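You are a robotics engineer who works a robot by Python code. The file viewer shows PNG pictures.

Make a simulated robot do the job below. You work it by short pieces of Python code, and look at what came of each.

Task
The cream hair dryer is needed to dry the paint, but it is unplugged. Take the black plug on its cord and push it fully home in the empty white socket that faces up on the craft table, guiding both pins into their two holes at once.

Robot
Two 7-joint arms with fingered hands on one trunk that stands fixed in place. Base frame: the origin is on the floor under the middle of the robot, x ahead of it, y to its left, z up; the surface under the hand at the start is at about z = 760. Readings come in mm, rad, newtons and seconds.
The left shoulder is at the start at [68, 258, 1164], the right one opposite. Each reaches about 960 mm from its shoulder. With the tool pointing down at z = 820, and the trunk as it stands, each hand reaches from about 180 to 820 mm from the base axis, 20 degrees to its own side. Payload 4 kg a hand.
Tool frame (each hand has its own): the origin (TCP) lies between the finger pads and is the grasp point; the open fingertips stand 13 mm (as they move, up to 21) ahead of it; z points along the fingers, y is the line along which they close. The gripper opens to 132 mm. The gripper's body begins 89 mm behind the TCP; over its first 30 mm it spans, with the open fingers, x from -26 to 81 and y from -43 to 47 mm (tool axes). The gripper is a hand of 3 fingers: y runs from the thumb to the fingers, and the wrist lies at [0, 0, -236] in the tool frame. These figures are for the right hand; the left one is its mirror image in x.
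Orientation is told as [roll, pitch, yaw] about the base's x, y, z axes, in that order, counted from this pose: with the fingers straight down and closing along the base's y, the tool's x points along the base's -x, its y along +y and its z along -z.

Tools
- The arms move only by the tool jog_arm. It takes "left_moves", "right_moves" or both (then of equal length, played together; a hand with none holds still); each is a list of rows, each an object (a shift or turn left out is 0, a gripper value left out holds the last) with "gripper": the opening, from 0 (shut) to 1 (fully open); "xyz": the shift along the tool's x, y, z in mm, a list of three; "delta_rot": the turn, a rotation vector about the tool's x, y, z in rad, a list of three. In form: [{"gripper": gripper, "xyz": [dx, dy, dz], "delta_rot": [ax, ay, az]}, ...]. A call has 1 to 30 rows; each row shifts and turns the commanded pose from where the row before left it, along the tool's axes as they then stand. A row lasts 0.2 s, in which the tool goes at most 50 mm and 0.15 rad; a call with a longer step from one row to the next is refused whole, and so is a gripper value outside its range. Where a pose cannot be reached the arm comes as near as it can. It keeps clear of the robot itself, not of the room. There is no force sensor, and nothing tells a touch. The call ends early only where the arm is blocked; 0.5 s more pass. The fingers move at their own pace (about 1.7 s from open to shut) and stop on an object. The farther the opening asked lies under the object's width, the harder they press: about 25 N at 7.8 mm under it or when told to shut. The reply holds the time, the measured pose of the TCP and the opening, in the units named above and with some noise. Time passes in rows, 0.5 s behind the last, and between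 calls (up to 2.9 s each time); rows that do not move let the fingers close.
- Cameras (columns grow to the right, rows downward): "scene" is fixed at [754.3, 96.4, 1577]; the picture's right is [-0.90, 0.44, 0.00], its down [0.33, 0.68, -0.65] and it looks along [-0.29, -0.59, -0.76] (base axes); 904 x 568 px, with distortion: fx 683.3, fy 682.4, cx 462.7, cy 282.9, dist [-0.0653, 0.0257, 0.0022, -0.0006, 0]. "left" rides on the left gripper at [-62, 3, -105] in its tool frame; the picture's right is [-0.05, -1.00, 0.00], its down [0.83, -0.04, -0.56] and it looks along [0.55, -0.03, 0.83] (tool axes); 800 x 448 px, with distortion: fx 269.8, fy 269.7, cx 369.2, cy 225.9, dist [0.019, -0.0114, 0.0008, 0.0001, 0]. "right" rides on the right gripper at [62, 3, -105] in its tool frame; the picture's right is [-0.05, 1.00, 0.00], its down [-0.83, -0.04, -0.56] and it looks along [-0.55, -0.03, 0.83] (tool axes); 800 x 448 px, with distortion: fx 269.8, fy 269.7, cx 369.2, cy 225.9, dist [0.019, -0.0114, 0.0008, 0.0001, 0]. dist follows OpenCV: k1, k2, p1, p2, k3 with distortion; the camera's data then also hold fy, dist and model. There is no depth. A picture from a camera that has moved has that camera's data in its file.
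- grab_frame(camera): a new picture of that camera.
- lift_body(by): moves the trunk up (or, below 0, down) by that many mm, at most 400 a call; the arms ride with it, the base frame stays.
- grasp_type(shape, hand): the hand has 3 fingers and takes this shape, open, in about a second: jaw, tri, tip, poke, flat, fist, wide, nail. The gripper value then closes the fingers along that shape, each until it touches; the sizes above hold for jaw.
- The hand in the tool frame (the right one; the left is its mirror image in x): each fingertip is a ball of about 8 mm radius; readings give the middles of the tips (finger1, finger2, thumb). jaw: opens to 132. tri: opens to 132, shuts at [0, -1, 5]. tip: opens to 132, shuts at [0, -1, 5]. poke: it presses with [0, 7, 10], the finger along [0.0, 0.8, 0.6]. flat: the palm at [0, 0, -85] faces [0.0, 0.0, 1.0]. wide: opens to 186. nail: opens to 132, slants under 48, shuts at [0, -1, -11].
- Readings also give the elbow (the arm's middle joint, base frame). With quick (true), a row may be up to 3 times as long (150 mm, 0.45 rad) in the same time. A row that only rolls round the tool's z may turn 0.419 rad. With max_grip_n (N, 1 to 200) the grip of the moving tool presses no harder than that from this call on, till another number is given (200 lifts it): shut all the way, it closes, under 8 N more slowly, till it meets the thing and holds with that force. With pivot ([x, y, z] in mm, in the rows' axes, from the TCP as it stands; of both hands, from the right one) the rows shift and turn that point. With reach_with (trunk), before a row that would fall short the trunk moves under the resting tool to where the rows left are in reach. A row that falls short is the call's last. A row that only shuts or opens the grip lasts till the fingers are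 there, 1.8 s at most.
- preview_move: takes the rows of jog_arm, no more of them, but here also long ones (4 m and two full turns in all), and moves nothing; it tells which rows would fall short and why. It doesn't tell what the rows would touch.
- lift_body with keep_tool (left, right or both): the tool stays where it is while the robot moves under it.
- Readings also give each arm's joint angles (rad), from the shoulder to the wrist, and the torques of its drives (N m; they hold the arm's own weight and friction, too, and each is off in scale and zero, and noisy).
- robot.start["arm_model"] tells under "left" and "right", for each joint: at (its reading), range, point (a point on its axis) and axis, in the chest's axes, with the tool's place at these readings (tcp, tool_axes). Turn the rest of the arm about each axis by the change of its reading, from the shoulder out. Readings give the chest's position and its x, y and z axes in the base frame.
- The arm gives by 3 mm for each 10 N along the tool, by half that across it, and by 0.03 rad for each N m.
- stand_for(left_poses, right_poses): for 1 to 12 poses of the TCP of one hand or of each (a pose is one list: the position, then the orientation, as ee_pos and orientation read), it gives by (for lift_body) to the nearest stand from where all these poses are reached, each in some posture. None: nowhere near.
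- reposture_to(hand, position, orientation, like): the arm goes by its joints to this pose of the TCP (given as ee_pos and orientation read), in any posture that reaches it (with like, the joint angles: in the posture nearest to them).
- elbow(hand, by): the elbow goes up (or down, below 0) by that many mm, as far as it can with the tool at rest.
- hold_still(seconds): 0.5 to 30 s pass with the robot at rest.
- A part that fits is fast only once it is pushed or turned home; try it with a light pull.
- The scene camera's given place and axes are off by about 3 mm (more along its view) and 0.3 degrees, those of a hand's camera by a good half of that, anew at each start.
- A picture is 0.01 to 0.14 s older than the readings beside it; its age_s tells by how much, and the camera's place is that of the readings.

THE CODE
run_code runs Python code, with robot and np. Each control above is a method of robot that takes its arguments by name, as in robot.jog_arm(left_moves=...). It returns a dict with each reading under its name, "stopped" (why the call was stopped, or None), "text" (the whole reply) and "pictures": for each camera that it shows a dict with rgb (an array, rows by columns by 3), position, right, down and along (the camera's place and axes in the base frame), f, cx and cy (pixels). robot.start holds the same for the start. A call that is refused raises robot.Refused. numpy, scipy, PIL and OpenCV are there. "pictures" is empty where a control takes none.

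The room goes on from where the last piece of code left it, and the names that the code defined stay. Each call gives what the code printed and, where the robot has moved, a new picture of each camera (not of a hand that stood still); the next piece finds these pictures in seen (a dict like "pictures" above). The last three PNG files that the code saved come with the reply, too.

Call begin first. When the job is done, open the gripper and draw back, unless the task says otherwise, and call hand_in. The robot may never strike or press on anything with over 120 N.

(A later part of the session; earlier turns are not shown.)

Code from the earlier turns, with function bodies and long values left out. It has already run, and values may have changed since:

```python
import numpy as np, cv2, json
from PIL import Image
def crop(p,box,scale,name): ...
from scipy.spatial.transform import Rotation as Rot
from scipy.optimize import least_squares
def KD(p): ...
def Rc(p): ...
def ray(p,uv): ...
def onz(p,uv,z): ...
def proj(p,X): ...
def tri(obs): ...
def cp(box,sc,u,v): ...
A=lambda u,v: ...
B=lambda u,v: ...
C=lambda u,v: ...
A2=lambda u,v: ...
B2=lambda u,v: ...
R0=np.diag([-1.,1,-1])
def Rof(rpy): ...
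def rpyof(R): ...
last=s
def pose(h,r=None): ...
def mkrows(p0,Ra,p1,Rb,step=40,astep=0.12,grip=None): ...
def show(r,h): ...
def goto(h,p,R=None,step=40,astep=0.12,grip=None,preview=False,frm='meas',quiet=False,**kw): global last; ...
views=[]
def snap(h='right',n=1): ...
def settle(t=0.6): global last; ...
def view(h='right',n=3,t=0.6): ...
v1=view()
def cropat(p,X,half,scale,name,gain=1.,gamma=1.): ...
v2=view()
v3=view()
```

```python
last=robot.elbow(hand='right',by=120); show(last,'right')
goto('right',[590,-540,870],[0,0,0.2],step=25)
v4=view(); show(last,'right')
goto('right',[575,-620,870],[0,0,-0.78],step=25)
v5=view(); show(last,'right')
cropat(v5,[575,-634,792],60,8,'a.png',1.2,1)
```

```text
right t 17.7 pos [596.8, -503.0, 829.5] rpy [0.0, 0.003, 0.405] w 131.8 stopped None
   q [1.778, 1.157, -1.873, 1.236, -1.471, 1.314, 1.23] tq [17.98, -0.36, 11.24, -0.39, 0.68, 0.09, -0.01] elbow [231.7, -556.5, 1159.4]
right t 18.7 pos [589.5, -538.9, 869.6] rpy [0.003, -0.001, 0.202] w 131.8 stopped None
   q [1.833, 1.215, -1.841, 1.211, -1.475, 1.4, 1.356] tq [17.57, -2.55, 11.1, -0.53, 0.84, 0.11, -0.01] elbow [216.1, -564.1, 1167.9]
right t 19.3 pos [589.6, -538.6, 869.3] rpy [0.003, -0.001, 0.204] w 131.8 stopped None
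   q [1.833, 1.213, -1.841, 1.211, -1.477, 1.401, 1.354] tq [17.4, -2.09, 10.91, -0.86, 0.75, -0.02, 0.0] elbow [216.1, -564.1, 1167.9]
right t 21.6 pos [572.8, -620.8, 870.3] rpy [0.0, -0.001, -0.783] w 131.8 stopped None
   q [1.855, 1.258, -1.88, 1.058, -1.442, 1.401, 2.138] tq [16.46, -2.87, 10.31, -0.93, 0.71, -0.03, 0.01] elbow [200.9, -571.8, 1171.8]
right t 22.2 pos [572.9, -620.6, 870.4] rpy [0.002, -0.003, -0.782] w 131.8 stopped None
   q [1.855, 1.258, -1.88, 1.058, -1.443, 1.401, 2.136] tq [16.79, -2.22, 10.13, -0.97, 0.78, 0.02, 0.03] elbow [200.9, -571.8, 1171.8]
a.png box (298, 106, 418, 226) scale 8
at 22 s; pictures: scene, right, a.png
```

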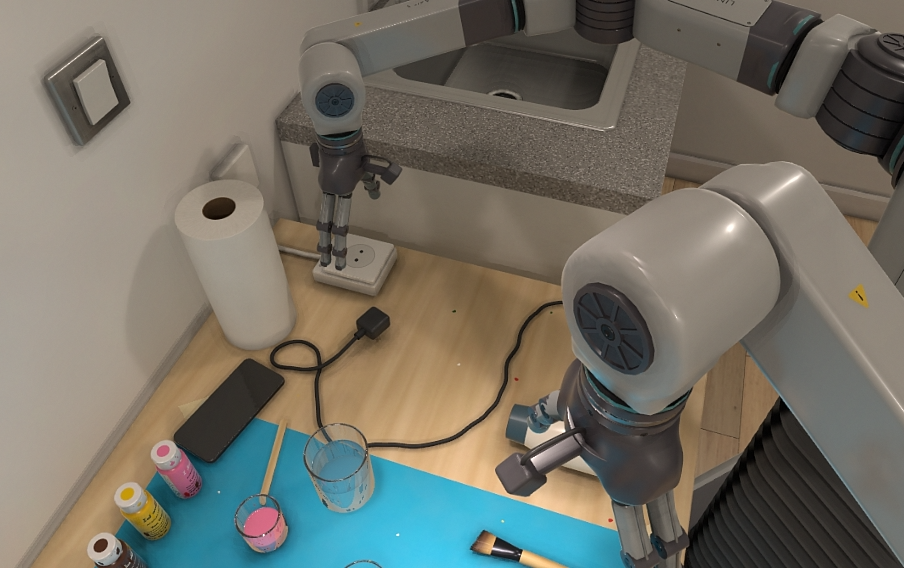

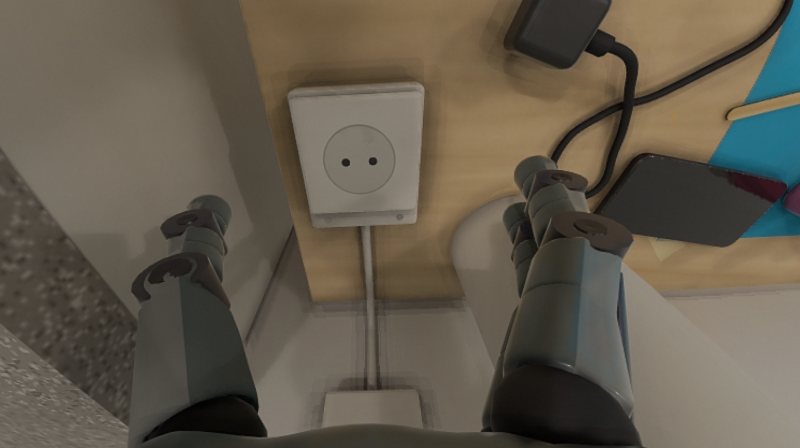

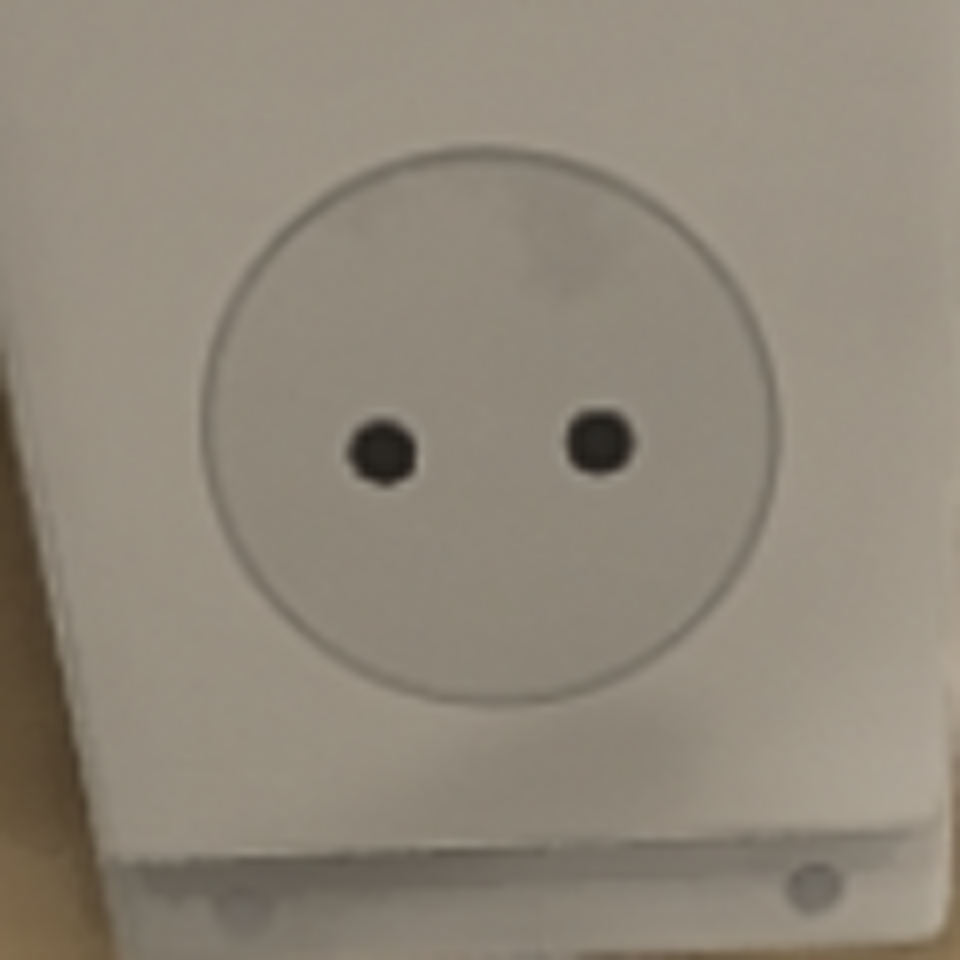

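```python
goto('right',[575,-634,825],[0,0,-0.78],step=20,grip=0.7)
v6=view(); show(last,'right')
goto('right',[550,-600,825],[0,-0.4,-0.78],step=20)
v7=view(); show(last,'right')
goto('right',[590,-610,840],[0,0,-0.4],step=20)
v8=view(); show(last,'right')
goto('right',[575,-600,840],[0.0,0,-1.3],step=20)
v9=view(); show(last,'right')
goto('right',[575,-634,850],[0,0,-0.78],step=20,grip=0.25)
v10=view(t=1.5); show(last,'right'); print(last['right_fingertips'])
Image.fromarray(np.vstack([np.hstack([v6['rgb'],v7['rgb']]),np.hstack([v8['rgb'],v9['rgb']])])).save('a.png')
```

```text
right t 23.3 pos [574.0, -635.5, 825.3] rpy [0.002, -0.003, -0.782] w 94.3 stopped None
   q [1.754, 1.227, -1.883, 0.981, -1.396, 1.312, 2.082] tq [17.81, -0.17, 9.67, -1.3, 0.7, 0.01, 0.09] elbow [212.3, -568.7, 1156.7]
right t 23.9 pos [574.1, -635.5, 825.4] rpy [0.002, -0.003, -0.782] w 90.8 stopped None
   q [1.754, 1.227, -1.883, 0.981, -1.398, 1.312, 2.084] tq [17.39, -0.46, 9.67, -1.07, 0.77, 0.02, 0.06] elbow [212.3, -568.7, 1156.7]
right t 25.2 pos [551.7, -599.0, 826.0] rpy [-0.007, -0.4, -0.78] w 89.2 stopped None
   q [1.829, 1.473, -1.895, 1.569, -1.915, 1.094, 2.571] tq [13.41, -1.7, 11.51, -0.07, 0.53, -0.21, 0.01] elbow [132.8, -593.5, 1159.2]
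right t 25.8 pos [551.7, -598.9, 825.6] rpy [-0.01, -0.397, -0.778] w 89.2 stopped None
   q [1.829, 1.473, -1.895, 1.567, -1.909, 1.094, 2.569] tq [13.44, -2.19, 11.64, -0.23, 0.6, -0.2, -0.06] elbow [132.8, -593.5, 1159.2]
right t 27.2 pos [589.4, -609.9, 840.8] rpy [0.007, -0.002, -0.394] w 89.2 stopped None
   q [1.81, 1.197, -1.918, 1.004, -1.388, 1.332, 1.745] tq [17.74, -1.3, 9.95, -1.2, 0.67, -0.1, 0.04] elbow [220.0, -565.2, 1163.7]
right t 27.8 pos [589.4, -609.5, 840.3] rpy [0.005, 0.0, -0.399] w 89.2 stopped None
   q [1.81, 1.196, -1.918, 1.004, -1.389, 1.332, 1.751] tq [18.4, -1.21, 9.7, -1.29, 0.69, -0.03, 0.09] elbow [221.8, -564.2, 1161.3]
right t 29.8 pos [575.8, -601.3, 840.1] rpy [0.003, -0.003, -1.303] w 89.2 stopped None
   q [1.813, 1.246, -1.899, 1.098, -1.433, 1.335, 2.707] tq [16.45, -1.15, 10.63, -0.73, 0.8, -0.01, 0.0] elbow [203.3, -570.5, 1163.0]
right t 30.4 pos [575.3, -600.9, 839.6] rpy [0.003, -0.003, -1.301] w 89.2 stopped None
   q [1.813, 1.248, -1.899, 1.101, -1.433, 1.335, 2.705] tq [17.01, -1.5, 10.55, -1.26, 0.73, -0.02, 0.02] elbow [205.0, -571.7, 1159.0]
right t 31.8 pos [576.1, -634.2, 851.7] rpy [0.004, 0.005, -0.779] w 35.1 stopped None
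   q [1.82, 1.229, -1.906, 0.981, -1.395, 1.363, 2.075] tq [17.02, -2.42, 10.08, -0.95, 0.68, -0.05, 0.17] elbow [211.5, -569.1, 1164.1]
right t 33.3 pos [576.1, -633.3, 851.5] rpy [0.001, 0.006, -0.779] w 33.0 stopped None
   q [1.82, 1.23, -1.906, 0.984, -1.396, 1.361, 2.08] tq [17.14, -1.73, 9.89, -1.33, 0.79, -0.01, 0.05] elbow [211.5, -569.1, 1164.1]
[[12.3, 24.0, 5.1], [-10.7, 23.9, 5.3], [0.1, -25.3, 3.9]]
at 33 s; pictures: scene, right, a.png
```

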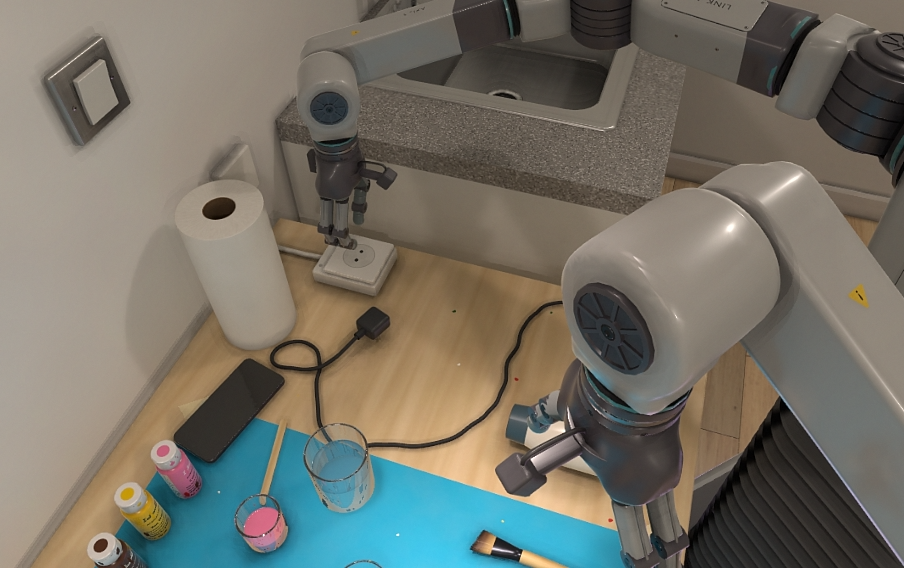

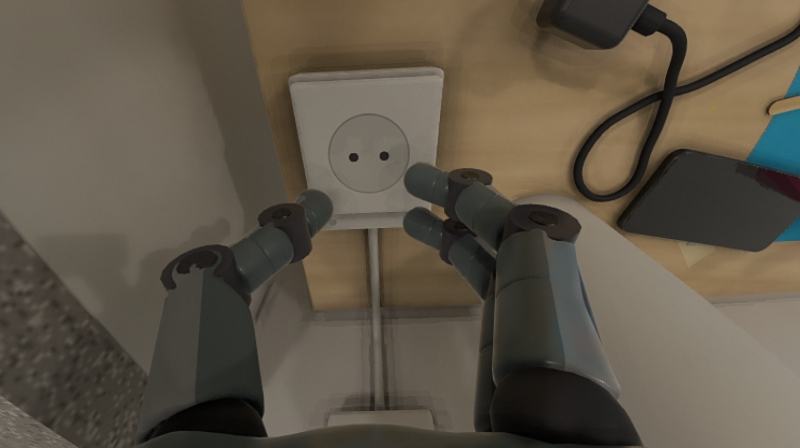

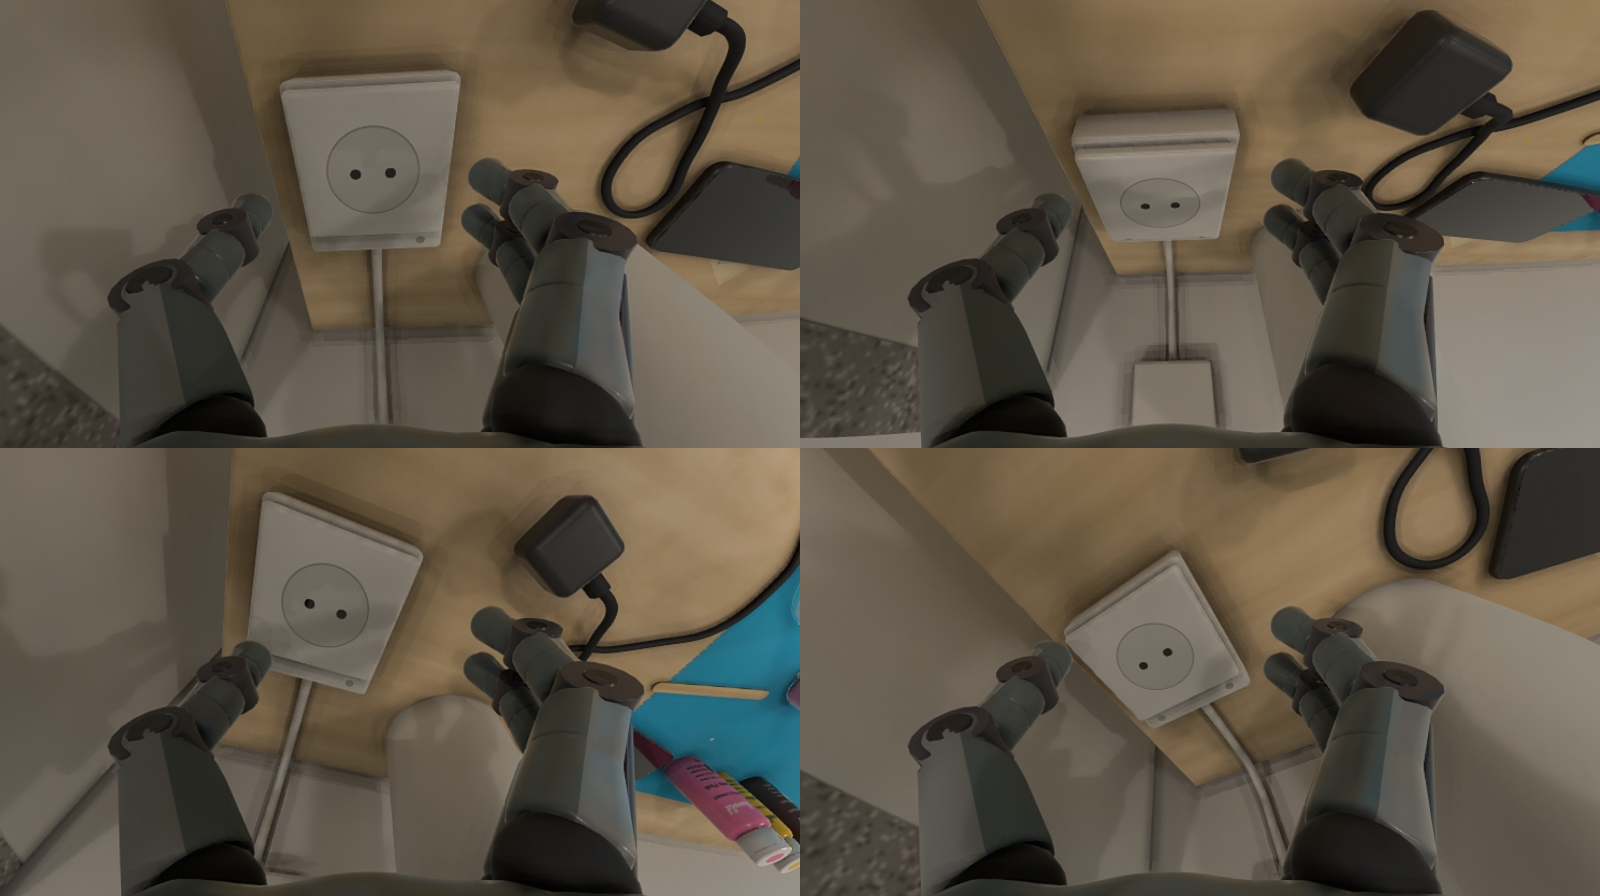

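```python
from scipy import ndimage as ndi
def gray(p): 
    a=p.get('rgbf',np.asarray(p['rgb']).astype(np.float32)); return a.mean(2)
def blob(p,uv,rad=9,dark=True):
    g=gray(p);u,v=int(round(uv[0])),int(round(uv[1]))
    R=rad+6
    if u<R or v<R or u>=g.shape[1]-R or v>=g.shape[0]-R: return None
    w=g[v-R:v+R+1,u-R:u+R+1].copy()
    if not dark: w=255-w
    yy,xx=np.mgrid[-R:R+1,-R:R+1]
    sm=ndi.gaussian_filter(w,1.);sm[np.hypot(xx,yy)>rad]=1e9
    j=np.unravel_index(np.argmin(sm),sm.shape)
    bg=np.median(w);lo=sm[j]
    if bg-lo<25: return None
    lab,n=ndi.label(w<(bg+lo)/2);m=lab==lab[j]
    if lab[j]==0 or m[0].any() or m[-1].any() or m[:,0].any() or m[:,-1].any(): return None
    md=ndi.binary_dilation(m,iterations=1)
    wt=np.clip((bg-w)/(bg-lo)*1.6-0.3,0,1)*md
    return np.array([u+(wt*xx).sum()/wt.sum(),v+(wt*yy).sum()/wt.sum()]),wt.sum()
H=np.array([[568.1,-641.3,792],[581.6,-627.5,792]])
obs=[]
for i,p in enumerate(views):
    for k in range(2):
        uv=proj(p,H[k])[0]; b=blob(p,uv,8)
        if b is not None and i!=1: obs.append((i,k,b[0])); print(i,k,uv.round(1),b[0].round(2),round(b[1],1))
for i,p in enumerate(views):
    t,R=p['tool']; print(i,(R.T@(p['position']-t)).round(2),(Rc(p)@R).round(4).tolist())
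```

```text
0 0 [232.1  71.2] [236.97  71.6 ] 40.9
0 1 [246.8  93.1] [251.06  93.31] 35.7
3 1 [124.1  56.1] [129.91  59.88] 159.6
4 0 [210.5  97.5] [216.15  96.02] 81.6
4 1 [236.4 123.8] [241.38 122.33] 69.4
5 0 [344.3 167.1] [345.42 162.13] 52.9
5 1 [371.3 165.6] [372.46 160.79] 53.4
6 0 [355.  181.1] [355.11 174.16] 86.8
6 1 [389.9 179.3] [390.07 172.5 ] 89.2
7 0 [344.8 208. ] [344.96 205.99] 40.7
7 1 [374.6 206.8] [374.82 204.82] 43.0
8 0 [308.  161.8] [309.02 155.32] 76.2
8 1 [339.8 171.7] [341.05 165.86] 73.2
9 0 [347.6 222.3] [343.   217.28] 52.6
9 1 [371.7 208.7] [367.13 203.78] 58.0
10 0 [353.2 163.5] [353.23 156.91] 68.4
10 1 [383.7 161.9] [383.86 155.56] 67.6
0 [  62.29    2.83 -104.54] [[-0.0518, 0.9987, -0.0022], [-0.8298, -0.0443, -0.5563], [-0.5557, -0.0269, 0.831]]
1 [  62.33    0.27 -103.35] [[-0.0535, 0.9985, 0.0004], [-0.83, -0.0443, -0.556], [-0.5552, -0.0301, 0.8312]]
2 [  61.05    2.84 -105.34] [[-0.0528, 0.9986, 0.001], [-0.8307, -0.0433, -0.5549], [-0.5541, -0.0301, 0.8319]]
3 [  61.97    1.49 -105.13] [[-0.0511, 0.9987, 0.0009], [-0.8302, -0.042, -0.556], [-0.5552, -0.0293, 0.8312]]
4 [  63.68    2.48 -104.96] [[-0.0511, 0.9987, 0.0022], [-0.8309, -0.0412, -0.555], [-0.5541, -0.0303, 0.8319]]
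5 [  59.78    3.24 -105.47] [[-0.0499, 0.9988, 0.0008], [-0.832, -0.041, -0.5534], [-0.5526, -0.0283, 0.8329]]
6 [  62.11    2.9  -104.68] [[-0.0503, 0.9988, 0.0023], [-0.8308, -0.0406, -0.5551], [-0.5543, -0.0299, 0.8318]]
7 [  61.04    2.07 -104.56] [[-0.0511, 0.9987, 0.0003], [-0.8312, -0.0424, -0.5544], [-0.5536, -0.0285, 0.8323]]
8 [  62.19    0.78 -104.5 ] [[-0.0491, 0.9989, -0.0002], [-0.8303, -0.041, -0.5557], [-0.5551, -0.0271, 0.8314]]
9 [  61.17    1.96 -105.08] [[-0.0519, 0.9986, 0.0009], [-0.8309, -0.0426, -0.5549], [-0.5541, -0.0295, 0.8319]]
10 [  61.01    1.48 -104.53] [[-0.0502, 0.9987, -0.0023], [-0.831, -0.0431, -0.5546], [-0.554, -0.026, 0.8321]]
at 33 s; pictures: none, as the robot has not moved
```

```python
for i in range(8):
    r=settle(0.5)
    g=robot.grab_frame(camera='right');p=g['pictures']['right']
    b=blob(p,(353,157))[0]
    print(r['time_s'],r['right_ee_pos'],r['right_orientation'],p['position'],p['along'],b.round(2),p['age_s'],list(r.get('pictures',{}).keys()))
for i in range(4):
    g=robot.grab_frame(camera='right');p=g['pictures']['right']
    print(p['position'],p['along'],blob(p,(353,157))[0].round(2),p['age_s'])
```

```text
33.8 [576.1, -633.2, 851.5] [0.001, 0.006, -0.779] [ 534.1 -589.9  956.4] [ 0.373  -0.4036 -0.8354] [353.21 156.92] 0.073 []
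34.3 [576.1, -633.2, 851.5] [0.001, 0.006, -0.779] [ 534.1 -589.9  956.4] [ 0.373  -0.4036 -0.8354] [353.2  156.92] 0.082 []
34.8 [576.1, -633.2, 851.5] [0.001, 0.006, -0.779] [ 534.1 -589.9  956.4] [ 0.373  -0.4036 -0.8354] [353.2  156.91] 0.091 []
35.3 [576.1, -633.2, 851.5] [0.001, 0.006, -0.779] [ 534.1 -589.9  956.4] [ 0.373  -0.4036 -0.8354] [353.21 156.92] 0.067 []
35.8 [576.1, -633.2, 851.5] [0.001, 0.006, -0.779] [ 534.1 -589.9  956.4] [ 0.373  -0.4036 -0.8354] [353.2  156.92] 0.076 []
36.3 [576.1, -633.2, 851.5] [0.001, 0.006, -0.779] [ 534.1 -589.9  956.4] [ 0.373  -0.4036 -0.8354] [353.2  156.92] 0.085 []
36.8 [576.1, -633.2, 851.5] [0.001, 0.006, -0.779] [ 534.1 -589.9  956.4] [ 0.373  -0.4036 -0.8354] [353.22 156.92] 0.094 []
37.3 [576.1, -633.2, 851.5] [0.001, 0.006, -0.779] [ 534.1 -589.9  956.4] [ 0.373  -0.4036 -0.8354] [353.19 156.92] 0.07 []
[ 534.1 -589.9  956.4] [ 0.373  -0.4036 -0.8354] [353.2  156.92] 0.07
[ 534.1 -589.9  956.4] [ 0.373  -0.4036 -0.8354] [353.19 156.92] 0.07
[ 534.1 -589.9  956.4] [ 0.373  -0.4036 -0.8354] [353.2  156.92] 0.07
[ 534.1 -589.9  956.4] [ 0.373  -0.4036 -0.8354] [353.19 156.92] 0.07
at 37 s; pictures: scene
```

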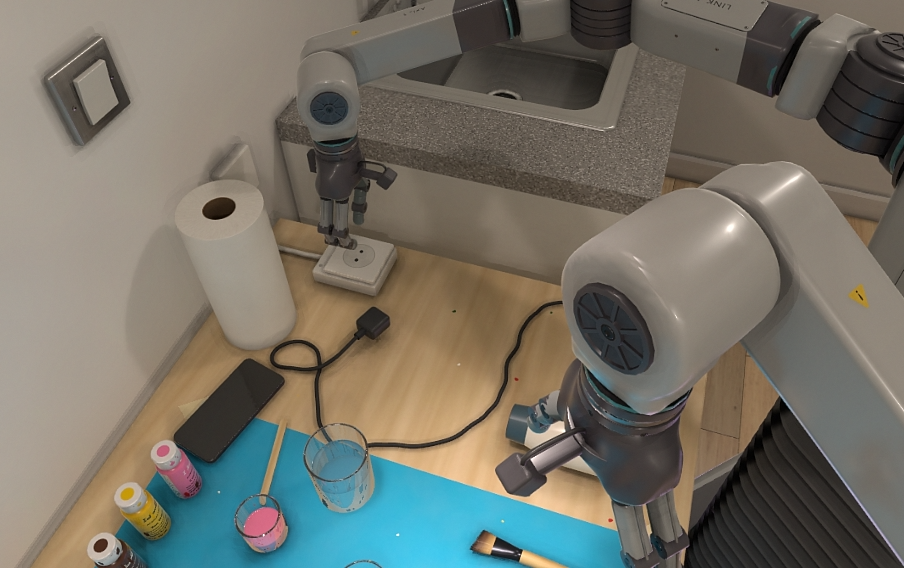

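```python
from scipy.spatial import ConvexHull
CT=np.array([62.,3,-105]); 
CR=np.mean([Rc(p)@p['tool'][1] for p in views],0); u_,_,vt_=np.linalg.svd(CR); CR=u_@vt_   # cam<-tool
CT=np.mean([p['tool'][1].T@(p['position']-p['tool'][0]) for p in views],0); print(CT,CR)
def orth(R): u,_,vt=np.linalg.svd(R); return u@vt
def toolmean(p):
    t,R=p['tool']; R2=orth(Rc(p)).T@CR; Rm=orth(R+R2); t2=p['position']-R2@CT
    return (t+t2)/2,Rm
def camfrom(p,t,R,he):
    Rk=Rot.from_rotvec(he[3:]).as_matrix()@CR@R.T
    q={k:p[k] for k in('f','fy','cx','cy','dist')}
    q['position']=t+R@(CT+he[:3]);q['right'],q['down'],q['along']=Rk
    for k in('rgb','rgbf'):
        if k in p:q[k]=p[k]
    return q
def undist(p,uv):
    K,D=KD(p); n=cv2.undistortPointsIter(np.asarray(uv,float).reshape(-1,1,2),K,D,None,None,(3,100,1e-10))[:,0] if hasattr(cv2,'undistortPointsIter') else cv2.undistortPoints(np.asarray(uv,float).reshape(-1,1,2),K,D)[:,0]
    n=np.c_[n,np.ones(len(n))]; return n/np.linalg.norm(n,axis=1)[:,None]
SG=np.array([[a,b,c] for a in(-1,1) for b in(-1,1) for c in(-1,1)],float)
ED=[(i,j) for i in range(8) for j in range(i+1,8) if np.abs(SG[i]-SG[j]).sum()==2]
k=np.arange(400)+.5;ph=np.arccos(1-2*k/400);th=np.pi*(1+5**.5)*k
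SPH=np.c_[np.cos(th)*np.sin(ph),np.sin(th)*np.sin(ph),np.cos(ph)]
def silh(q,c,R,dim,n=120):
    pts=((SG*(dim[:3]-dim[3]))[:,None,:]+dim[3]*SPH[None]).reshape(-1,3)@R.T+c
    uv=proj(q,pts);h=uv[ConvexHull(uv).vertices];h=np.vstack([h,h[:1]])
    s_=np.r_[0,np.cumsum(np.linalg.norm(np.diff(h,axis=0),axis=1))];t=np.linspace(0,s_[-1],n,endpoint=False)
    P=np.c_[np.interp(t,s_,h[:,0]),np.interp(t,s_,h[:,1])]
    T=np.roll(P,-1,0)-np.roll(P,1,0);N=np.c_[T[:,1],-T[:,0]];N/=np.linalg.norm(N,axis=1)[:,None]
    if ((P-P.mean(0))*N).sum()<0:N=-N
    return P,N
def edges(q,P,N,rng=6,mincon=25,mask=None):
    a=q.get('rgbf',np.asarray(q['rgb']).astype(np.float32)); g=ndi.gaussian_filter(a[...,0]*.6+a[...,1]*.4,0.5)
    ts=np.arange(-rng-3,rng+3.01,.25);out=[]
    for p_,n_ in zip(P,N):
        xy=p_+ts[:,None]*n_
        if xy[:,0].min()<1 or xy[:,1].min()<1 or xy[:,0].max()>g.shape[1]-2 or xy[:,1].max()>g.shape[0]-2: continue
        if mask is not None and mask[int(p_[1]),int(p_[0])]: continue
        v=ndi.map_coordinates(g,[xy[:,1],xy[:,0]],order=1);d=ndi.gaussian_filter1d(np.gradient(v),2)
        j=12+np.argmax(d[12:-12])
        if j in(12,len(ts)-13) or v[j+10]-v[j-10]<mincon: continue
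        w=np.clip(d[j-5:j+6]-0.3*d[j],0,None); tt=(w*ts[j-5:j+6]).sum()/w.sum()
        out.append(p_+tt*n_)
    return np.array(out).reshape(-1,2)
def silres(q,nr,c,R,dim):
    d=nr@Rc(q)@R; o=R.T@(q['position']-c); V=SG*(dim[:3]-dim[3])
    best=np.full(len(d),1e9)
    for i,j in ED:
        a=V[i]-o;e=V[j]-V[i]
        ap=a-(d@a)[:,None]*d;ep=e-(d@e)[:,None]*d
        t=np.clip(-(ap*ep).sum(1)/np.maximum((ep*ep).sum(1),1e-9),0,1)
        best=np.minimum(best,np.linalg.norm(ap+t[:,None]*ep,axis=1))
    return (best-dim[3])/np.linalg.norm(o)*q['f']
def overlay(q,X,half,scale,name,pts=(),gain=1.3,gamma=.7):
    box=cropat(q,X,half,scale,name,gain,gamma);im=cv2.imread(name)
    for P,col in pts:
        for u,v in np.atleast_2d(P): cv2.circle(im,(int(round((u-box[0]+.5)*scale-.5)),int(round((v-box[1]+.5)*scale-.5))),2,col,-1)
    cv2.imwrite(name,im);return im
pc=np.array([600.,-503,789]);pr=np.array([0,0,0.4]);dim=np.array([17.,17,10,3.5])
he=np.zeros(6)
ims=[]
for i in(0,1,2,3,7,8):
    q=camfrom(views[i],*toolmean(views[i]),he);P,N=silh(q,pc,Rot.from_euler('xyz',pr).as_matrix(),dim)
    E=edges(q,P,N,8); ims.append(cv2.resize(overlay(q,pc,90,3,'a.png',[(P,(0,255,0)),(E,(0,0,255))]),(540,540)))
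cv2.imwrite('a.png',np.vstack([np.hstack(ims[:3]),np.hstack(ims[3:])]))
```

```text
[  61.69317237    2.03143412 -104.73993316] [[-5.11680934e-02  9.98689980e-01  3.86135665e-04]
 [-8.30692516e-01 -4.23460753e-02 -5.55118685e-01]
 [-5.54375117e-01 -2.87251247e-02  8.31771060e-01]]
a.png box (278, 65, 458, 245) scale 3
a.png box (281, 115, 461, 295) scale 3
a.png box (284, 93, 464, 273) scale 3
a.png box (280, 89, 460, 269) scale 3
a.png box (528, -10, 708, 170) scale 3
a.png box (471, 11, 651, 191) scale 3
at 37 s; pictures: a.png
```

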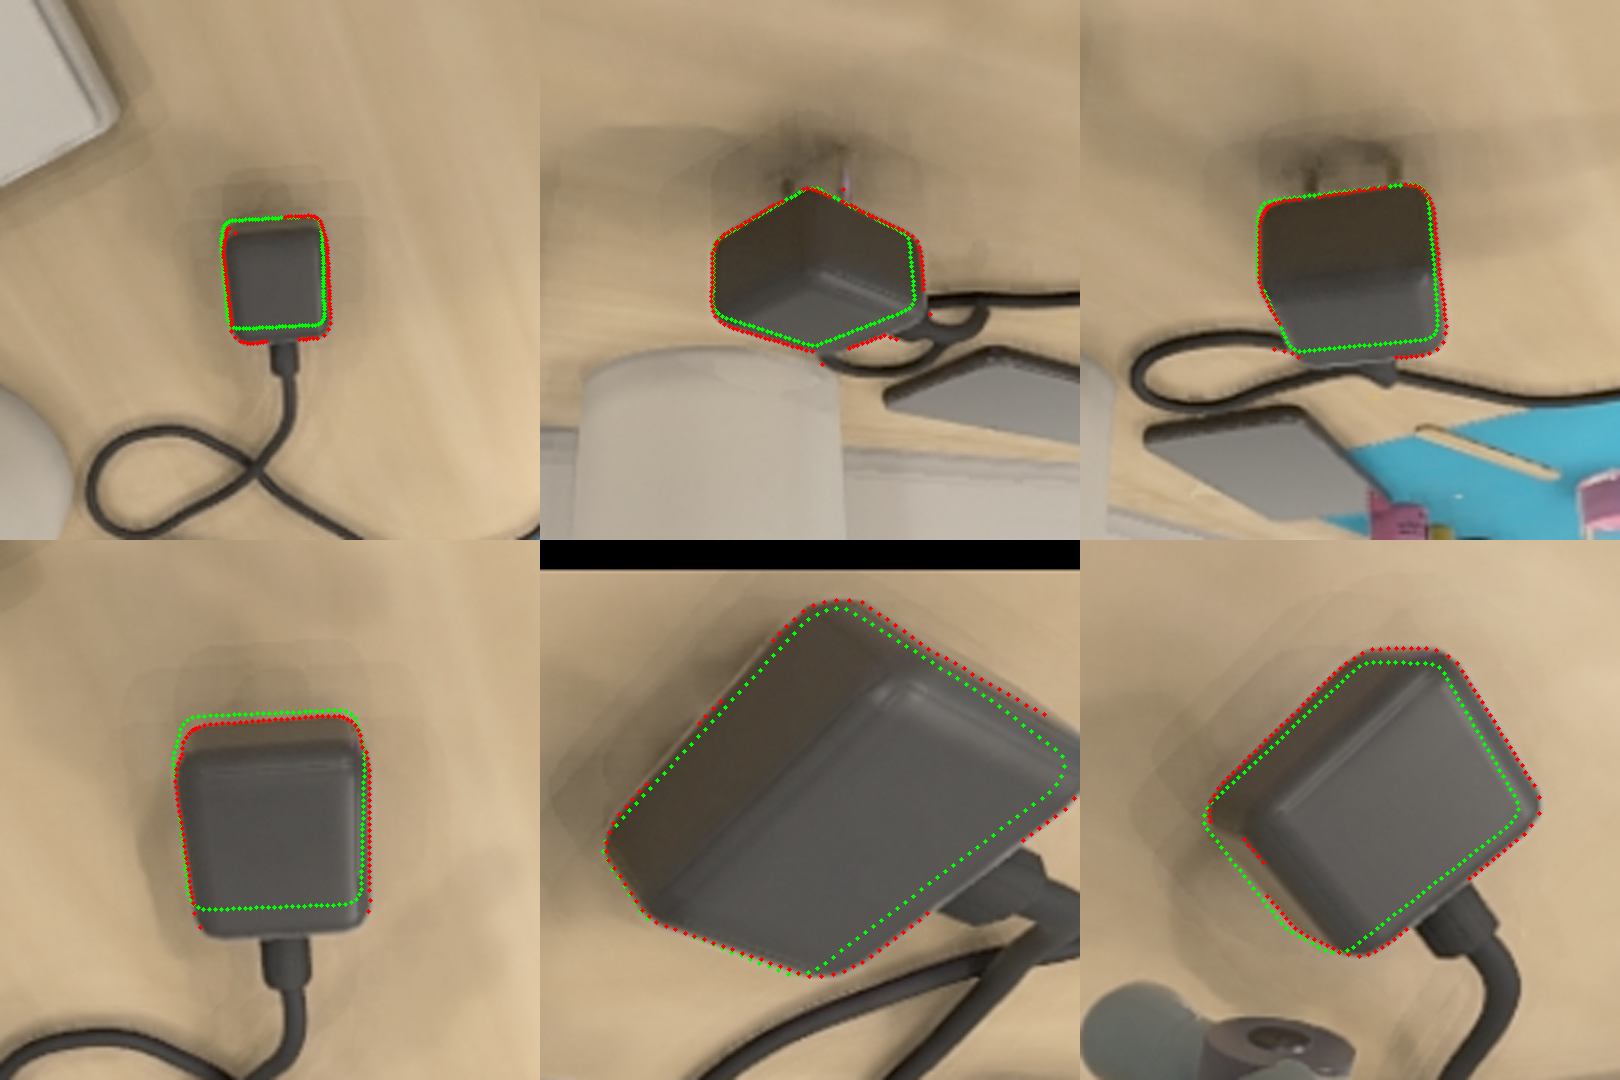

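```python
NV=len(views); TM=[toolmean(p) for p in views]
pv=(0,1,2,3,4,5,6,7,8,10)
x=np.r_[np.zeros(6),H.ravel(),[602,-502,790],pr,[19,17,11,4],np.zeros(6*NV)]
def unpack(x): return x[:6],x[6:12].reshape(2,3),x[12:15],Rot.from_euler('xyz',x[15:18]).as_matrix(),x[18:22],x[22:].reshape(-1,6)
def camv(i,he,dv): return camfrom(views[i],TM[i][0]+dv[i,:3],Rot.from_rotvec(dv[i,3:]).as_matrix()@TM[i][1],he)
def res(x,EN,parts=False):
    he,Hh,c,R,dim,dv=unpack(x);Q=[camv(i,he,dv) for i in range(NV)]
    r1=np.concatenate([(proj(Q[i],Hh[k])[0]-uv)/0.15 for i,k,uv in obs])
    r2=[silres(Q[i],EN[i],c,R,dim) for i in EN]
    r3=np.r_[he[:3]/2,he[3:]/0.004,(dv[:,:3]/0.5).ravel(),(dv[:,3:]/0.0012).ravel(),(Hh[0,2]-Hh[1,2])/0.05]
    if parts: return r1*.15,r2
    r2=np.concatenate(r2)/0.3; r2=np.sign(r2)*np.sqrt(np.log1p(r2**2))*0.6
    return np.r_[r1,r2,r3]
for it,rng in enumerate((7,4,2.5,2)):
    he,Hh,c,R,dim,dv=unpack(x);EN={};EP={}
    for i in pv:
        q=camv(i,he,dv);P,N=silh(q,c,R,dim);E=edges(q,P,N,rng)
        if len(E)>10: EP[i]=E;EN[i]=undist(q,E)
    sol=least_squares(res,x,args=(EN,),x_scale='jac',max_nfev=25);x=sol.x
    he,Hh,c,R,dim,dv=unpack(x);print(it,sol.cost,he.round(4),Hh.round(2).tolist(),c.round(2),x[15:18].round(3),dim.round(2))
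r1,r2=res(x,EN,True);print(r1.round(2),[round(float(np.median(np.abs(a))),2) for a in r2]);print(dv.round(4))
print('hole dist',np.linalg.norm(Hh[1]-Hh[0]),'angle',np.arctan2(*(Hh[1]-Hh[0])[[1,0]]),Hh.mean(0))
Q=[camv(i,he,dv) for i in range(NV)]
for a,b in [((560,222),(603,262)),((410,312),(383,292))]:
    X,e=tri([(Q[1],cp((312,136),8,*a)),(Q[2],cp((313,111),8,*b))]);print(X,e,(R.T@(X-c)).round(2))
ims=[]
for i in(0,1,2,3,7,8):
    P,N=silh(Q[i],c,R,dim); ims.append(cv2.resize(overlay(Q[i],c,90,3,'a.png',[(P,(0,255,0))]),(540,540)))
cv2.imwrite('a.png',np.vstack([np.hstack(ims[:3]),np.hstack(ims[3:])]))
```

```text
0 79.75029827901163 [ 1.2780e+00  1.6135e+00 -4.0730e-01  2.5000e-03 -1.0000e-03 -2.3000e-03] [[565.81, -635.84, 793.6], [579.24, -622.44, 793.6]] [ 600.84 -499.44  789.87] [-0.005  0.001  0.427] [19.67 17.49 11.55  5.66]
1 60.97982729731851 [ 1.2614e+00  1.6984e+00 -4.7340e-01  2.6000e-03 -8.0000e-04 -2.0000e-03] [[565.86, -635.84, 793.65], [579.28, -622.43, 793.65]] [ 600.85 -499.41  789.92] [-0.005  0.001  0.427] [19.66 17.49 11.54  5.63]
2 45.91811656957645 [ 1.2861e+00  1.6782e+00 -4.6210e-01  2.6000e-03 -9.0000e-04 -2.0000e-03] [[565.84, -635.83, 793.66], [579.26, -622.43, 793.66]] [ 600.85 -499.42  789.9 ] [-0.005  0.001  0.427] [19.67 17.5  11.55  5.65]
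3 42.943059830575386 [ 1.2861e+00  1.6709e+00 -4.5490e-01  2.6000e-03 -9.0000e-04 -2.1000e-03] [[565.84, -635.83, 793.66], [579.26, -622.43, 793.66]] [ 600.86 -499.43  789.9 ] [-0.005  0.001  0.427] [19.67 17.5  11.55  5.66]
[ 0.03 -0.01  0.05  0.02 -0.01  0.02 -0.04 -0.08  0.08 -0.04  0.   -0.04
  0.02  0.04 -0.   -0.02  0.03  0.06 -0.03 -0.03  0.02  0.05  0.05  0.09
 -0.06 -0.09 -0.    0.02 -0.01 -0.01  0.06  0.03 -0.07  0.03] [0.03, 0.07, 0.07, 0.05, 0.05, 0.06, 0.12, 0.11, 0.1, 0.09]
[[ 2.515e-01 -2.173e-01 -3.737e-01  0.000e+00 -2.000e-04 -2.000e-04]
 [ 1.110e-02  5.934e-01 -1.843e-01 -0.000e+00 -0.000e+00  2.000e-04]
 [ 3.641e-01  4.469e-01  2.200e-02  0.000e+00 -0.000e+00 -0.000e+00]
 [-8.325e-01 -1.830e-02  4.200e-03 -2.000e-04  2.000e-04  3.000e-04]
 [-1.037e-01 -6.707e-01  8.880e-02  1.000e-04 -1.000e-04 -1.700e-03]
 [ 5.200e-02 -4.691e-01 -2.888e-01 -4.000e-04  0.000e+00  0.000e+00]
 [ 2.300e-03  4.688e-01  3.351e-01  2.000e-04  0.000e+00  8.000e-04]
 [-4.258e-01  2.435e-01  2.915e-01  2.000e-04 -1.000e-04  3.000e-04]
 [ 7.648e-01 -1.755e-01 -3.853e-01 -2.000e-04 -1.000e-04 -4.000e-04]
 [-1.116e-01 -7.280e-02  4.570e-02 -0.000e+00  0.000e+00  0.000e+00]
 [ 2.810e-02 -1.292e-01  4.449e-01  2.000e-04 -0.000e+00  7.000e-04]]
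hole dist 18.96578205284929 angle 0.7844935017411709 [ 572.5466606  -629.12846515  793.65786351]
[ 597.  -490.7  758.3] [0.7, 0.7] [  0.14   9.71 -31.55]
[ 604.1 -508.1  758.7] [0.6, 0.6] [ -0.6   -9.07 -31.25]
a.png box (280, 68, 460, 248) scale 3
a.png box (283, 117, 463, 297) scale 3
a.png box (285, 96, 465, 276) scale 3
a.png box (281, 95, 461, 275) scale 3
a.png box (532, -10, 712, 170) scale 3
a.png box (475, 10, 655, 190) scale 3
at 37 s; pictures: a.png
```

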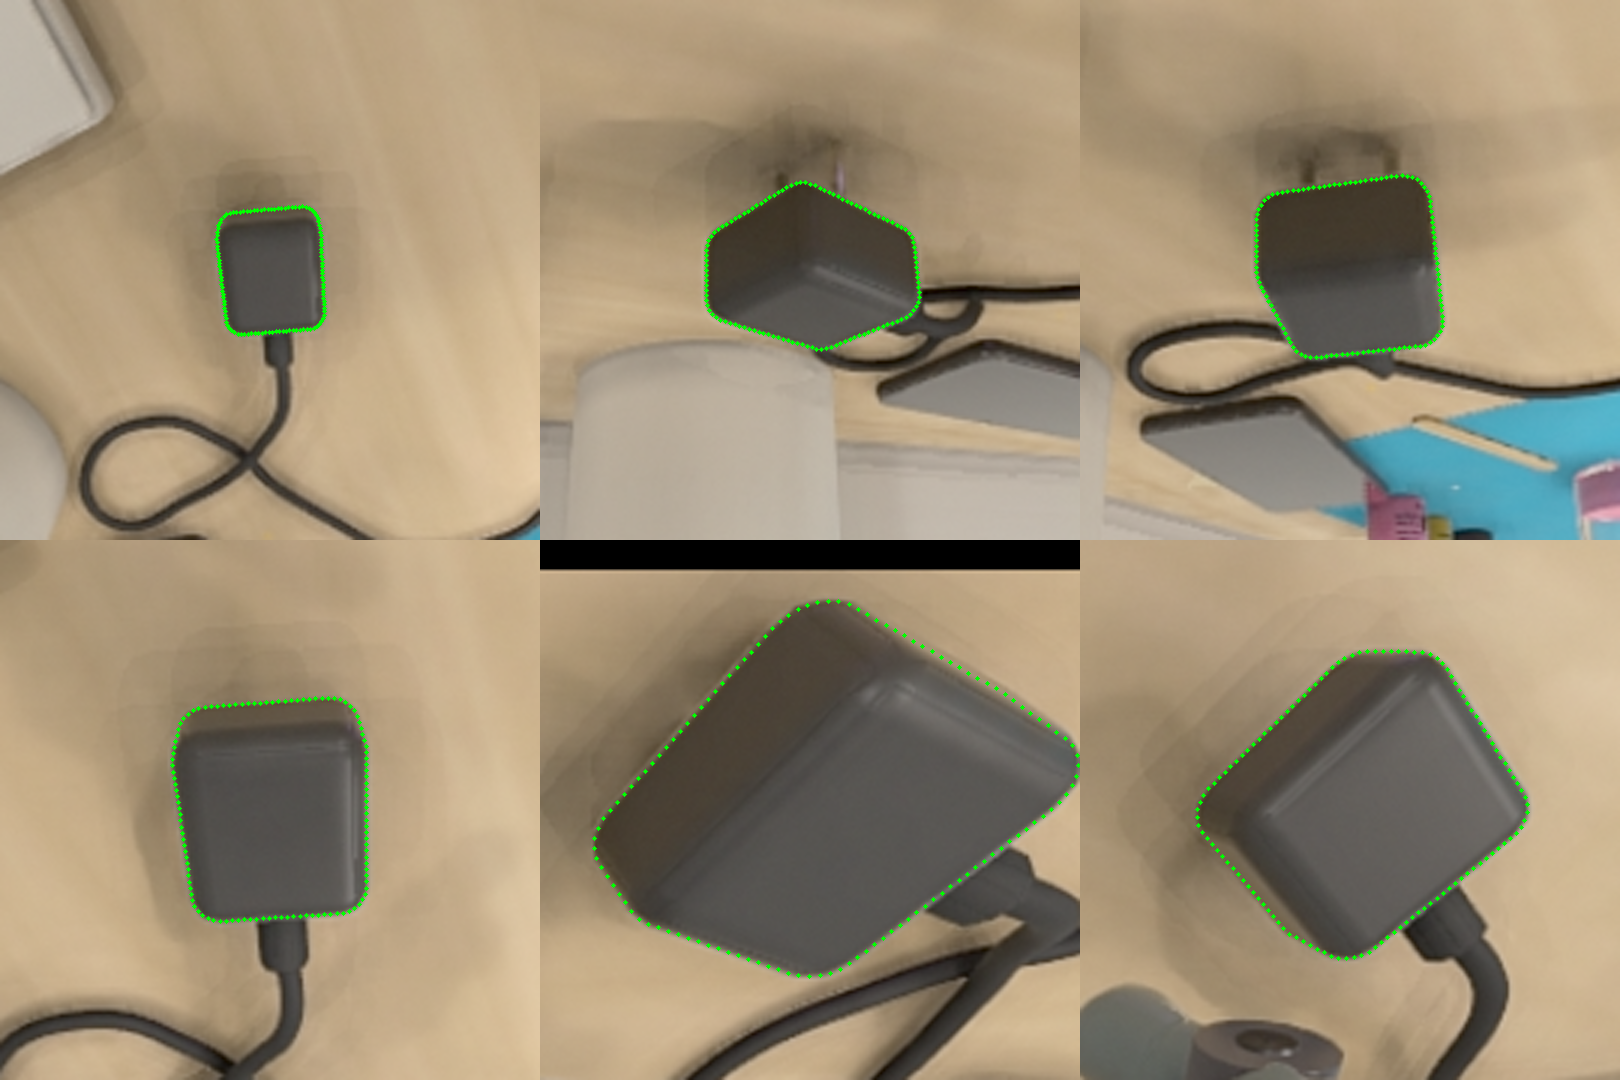

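```python
HE,HH,PC,PR,DIM,DV=[np.array(a) for a in unpack(x)]; HC=HH.mean(0); QREF=Q
def fitplug(q,c,R,mask=None,rngs=(6,3,2),rotprior=0.05,mincon=25):
    c=np.array(c,float);R00=R.copy();y=np.r_[c,0,0,0]
    for rng in rngs:
        Rr=Rot.from_rotvec(y[3:]).as_matrix()@R00
        P,N=silh(q,y[:3],Rr,DIM,160);E=edges(q,P,N,rng,mincon,mask);nr=undist(q,E)
        def f(y):
            r=silres(q,nr,y[:3],Rot.from_rotvec(y[3:]).as_matrix()@R00,DIM)/0.25
            return np.r_[np.sign(r)*np.sqrt(np.log1p(r**2))*.6,y[3:]/rotprior]
        y=least_squares(f,y,x_scale=[1,1,1,.02,.02,.02]).x
    Rr=Rot.from_rotvec(y[3:]).as_matrix()@R00
    return y[:3],Rr,E,float(np.median(np.abs(silres(q,nr,y[:3],Rr,DIM))))
def intool(p): return camfrom(p,np.zeros(3),np.eye(3),HE)
goto('right',[590,-560,870],[0,0,-0.2],step=25,grip=0.5)
goto('right',[600.9,-499.4,850],[0,0,0.427],step=25)
goto('right',[600.9,-499.4,822],[0,0,0.427],step=10)
p=view();show(last,'right')
t,R=toolmean(p);qt=intool(p)
ct,Rt,E,e=fitplug(qt,R.T@(PC-t),R.T@PR);print('pred',R.T@(PC-t),'fit',ct,Rot.from_matrix(Rt@R0).as_rotvec(),e)
overlay(qt,ct,70,6,'a.png',[(silh(qt,ct,Rt,DIM)[0],(0,255,0))]);
```

```text
right t 38.7 pos [587.9, -558.7, 869.6] rpy [-0.004, 0.0, -0.198] w 64.8 stopped None
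   q [1.85, 1.22, -1.864, 1.171, -1.466, 1.398, 1.705] tq [17.83, -1.81, 10.91, -1.01, 0.77, 0.01, 0.04] elbow [213.6, -566.0, 1169.6]
right t 40.3 pos [603.1, -501.8, 850.6] rpy [-0.002, 0.0, 0.429] w 64.8 stopped None
   q [1.813, 1.143, -1.874, 1.222, -1.463, 1.349, 1.204] tq [18.6, -0.95, 11.0, -0.48, 0.76, 0.06, 0.02] elbow [235.5, -555.0, 1168.8]
right t 41.3 pos [599.5, -498.6, 819.9] rpy [-0.001, 0.0, 0.427] w 64.8 stopped None
   q [1.761, 1.134, -1.88, 1.215, -1.463, 1.293, 1.21] tq [18.38, -0.75, 10.67, -1.02, 0.81, -0.01, 0.08] elbow [237.9, -552.3, 1157.5]
right t 41.9 pos [599.5, -498.5, 820.1] rpy [-0.001, -0.002, 0.427] w 64.8 stopped None
   q [1.761, 1.134, -1.88, 1.215, -1.463, 1.292, 1.21] tq [19.05, -0.59, 10.76, -0.99, 0.72, 0.04, 0.05] elbow [239.9, -553.8, 1158.3]
pred [-0.7605591  -1.3697222  30.24586517] fit [ 0.06373719 -0.65904934 30.42051313] [0.00467117 0.01399832 0.00048789] 0.0474088493110557
a.png box (296, 113, 436, 253) scale 6
at 42 s; pictures: scene, right, a.png
```

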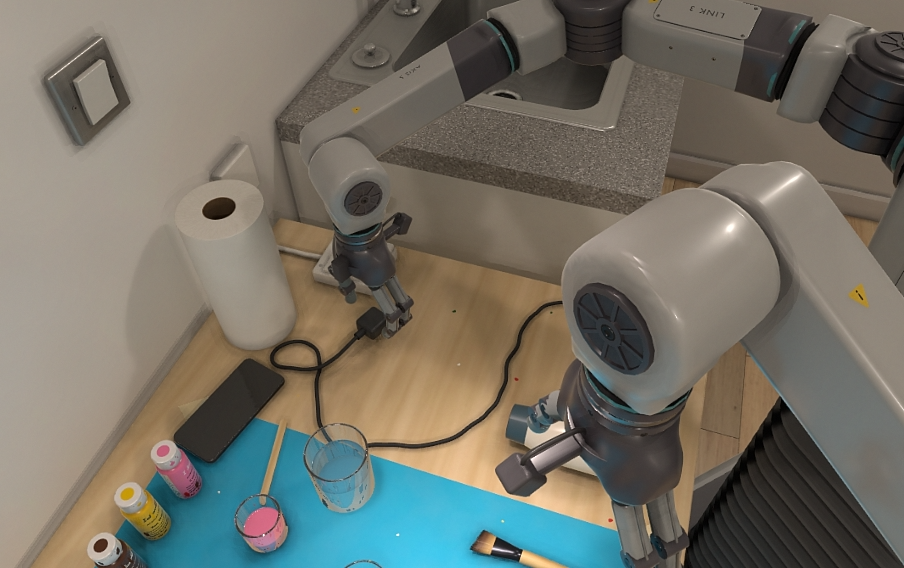

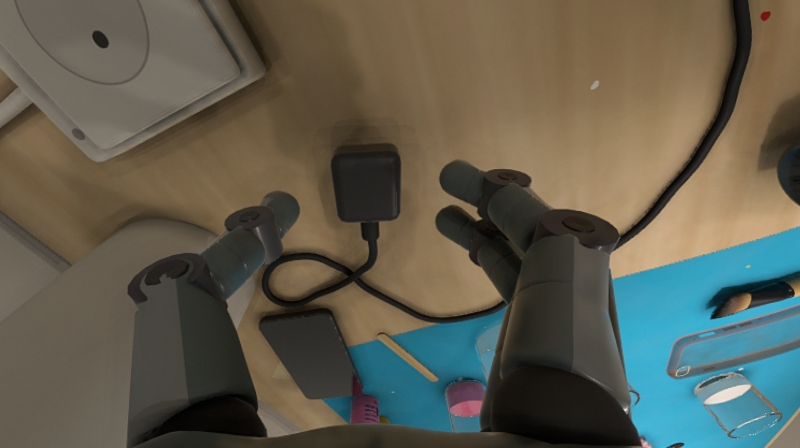

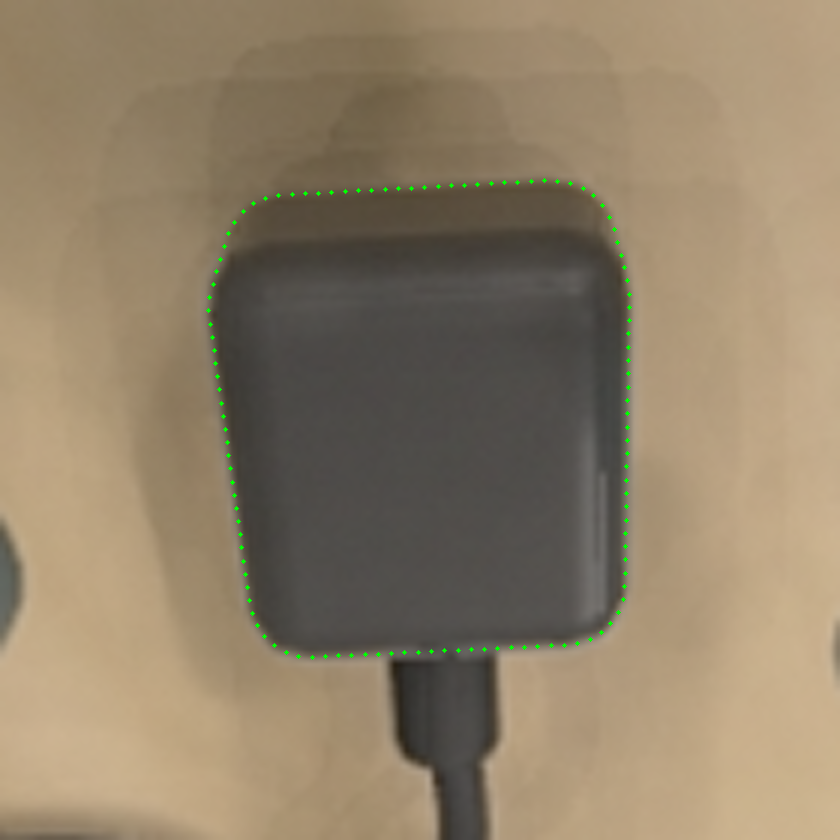

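```python
def jog(xyz=(0,0,0),rot=(0,0,0),n=1,grip=None,h='right',quiet=False,**kw):
    global last
    row={'xyz':[float(v)/n for v in xyz],'delta_rot':[float(v)/n for v in rot]}
    if grip is not None: row['gripper']=float(grip)
    last=robot.jog_arm(**{h+'_moves':[dict(row) for _ in range(n)]},**kw)
    if not quiet or last['stopped']: show(last,h)
    return last
jog((0,0,25),n=4)
jog(grip=0.35)
p=view();show(last,'right');print(last['right_fingertips'])
t,R=toolmean(p);qt=intool(p)
ct,Rt,E,e=fitplug(qt,R.T@(PC-t),R.T@PR);print('pred',R.T@(PC-t),'fit',ct,Rot.from_matrix(Rt@R0).as_rotvec(),e)
overlay(qt,ct,80,6,'a.png',[(silh(qt,ct,Rt,DIM)[0],(0,255,0))]); pre=p
```

```text
right t 43.1 pos [601.8, -498.8, 796.4] rpy [-0.001, 0.0, 0.427] w 64.8 stopped None
   q [1.714, 1.114, -1.881, 1.187, -1.456, 1.248, 1.201] tq [18.41, 0.34, 10.26, -0.42, 0.78, -0.1, 0.08] elbow [244.8, -549.0, 1148.3]
right t 44.4 pos [601.5, -499.1, 796.4] rpy [-0.001, -0.002, 0.427] w 45.4 stopped None
   q [1.714, 1.115, -1.881, 1.189, -1.456, 1.246, 1.201] tq [18.95, -0.05, 10.59, -1.0, 0.7, 0.02, 0.04] elbow [244.8, -549.0, 1148.3]
right t 45.0 pos [601.5, -499.1, 796.4] rpy [-0.001, -0.002, 0.427] w 46.3 stopped None
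   q [1.714, 1.115, -1.881, 1.189, -1.456, 1.246, 1.201] tq [19.26, -0.03, 10.79, -0.96, 0.73, 0.06, 0.01] elbow [244.8, -549.0, 1148.3]
[[11.5, 30.9, 5.4], [-11.0, 30.4, 4.7], [0.3, -31.9, 3.3]]
pred [0.41542196 0.01385841 6.08053799] fit [ 1.10919772 -0.50239463  5.71436774] [ 0.00809868  0.05525848 -0.00126566] 0.16349710210763052
a.png box (286, 123, 446, 283) scale 6
at 45 s; pictures: scene, right, a.png
```

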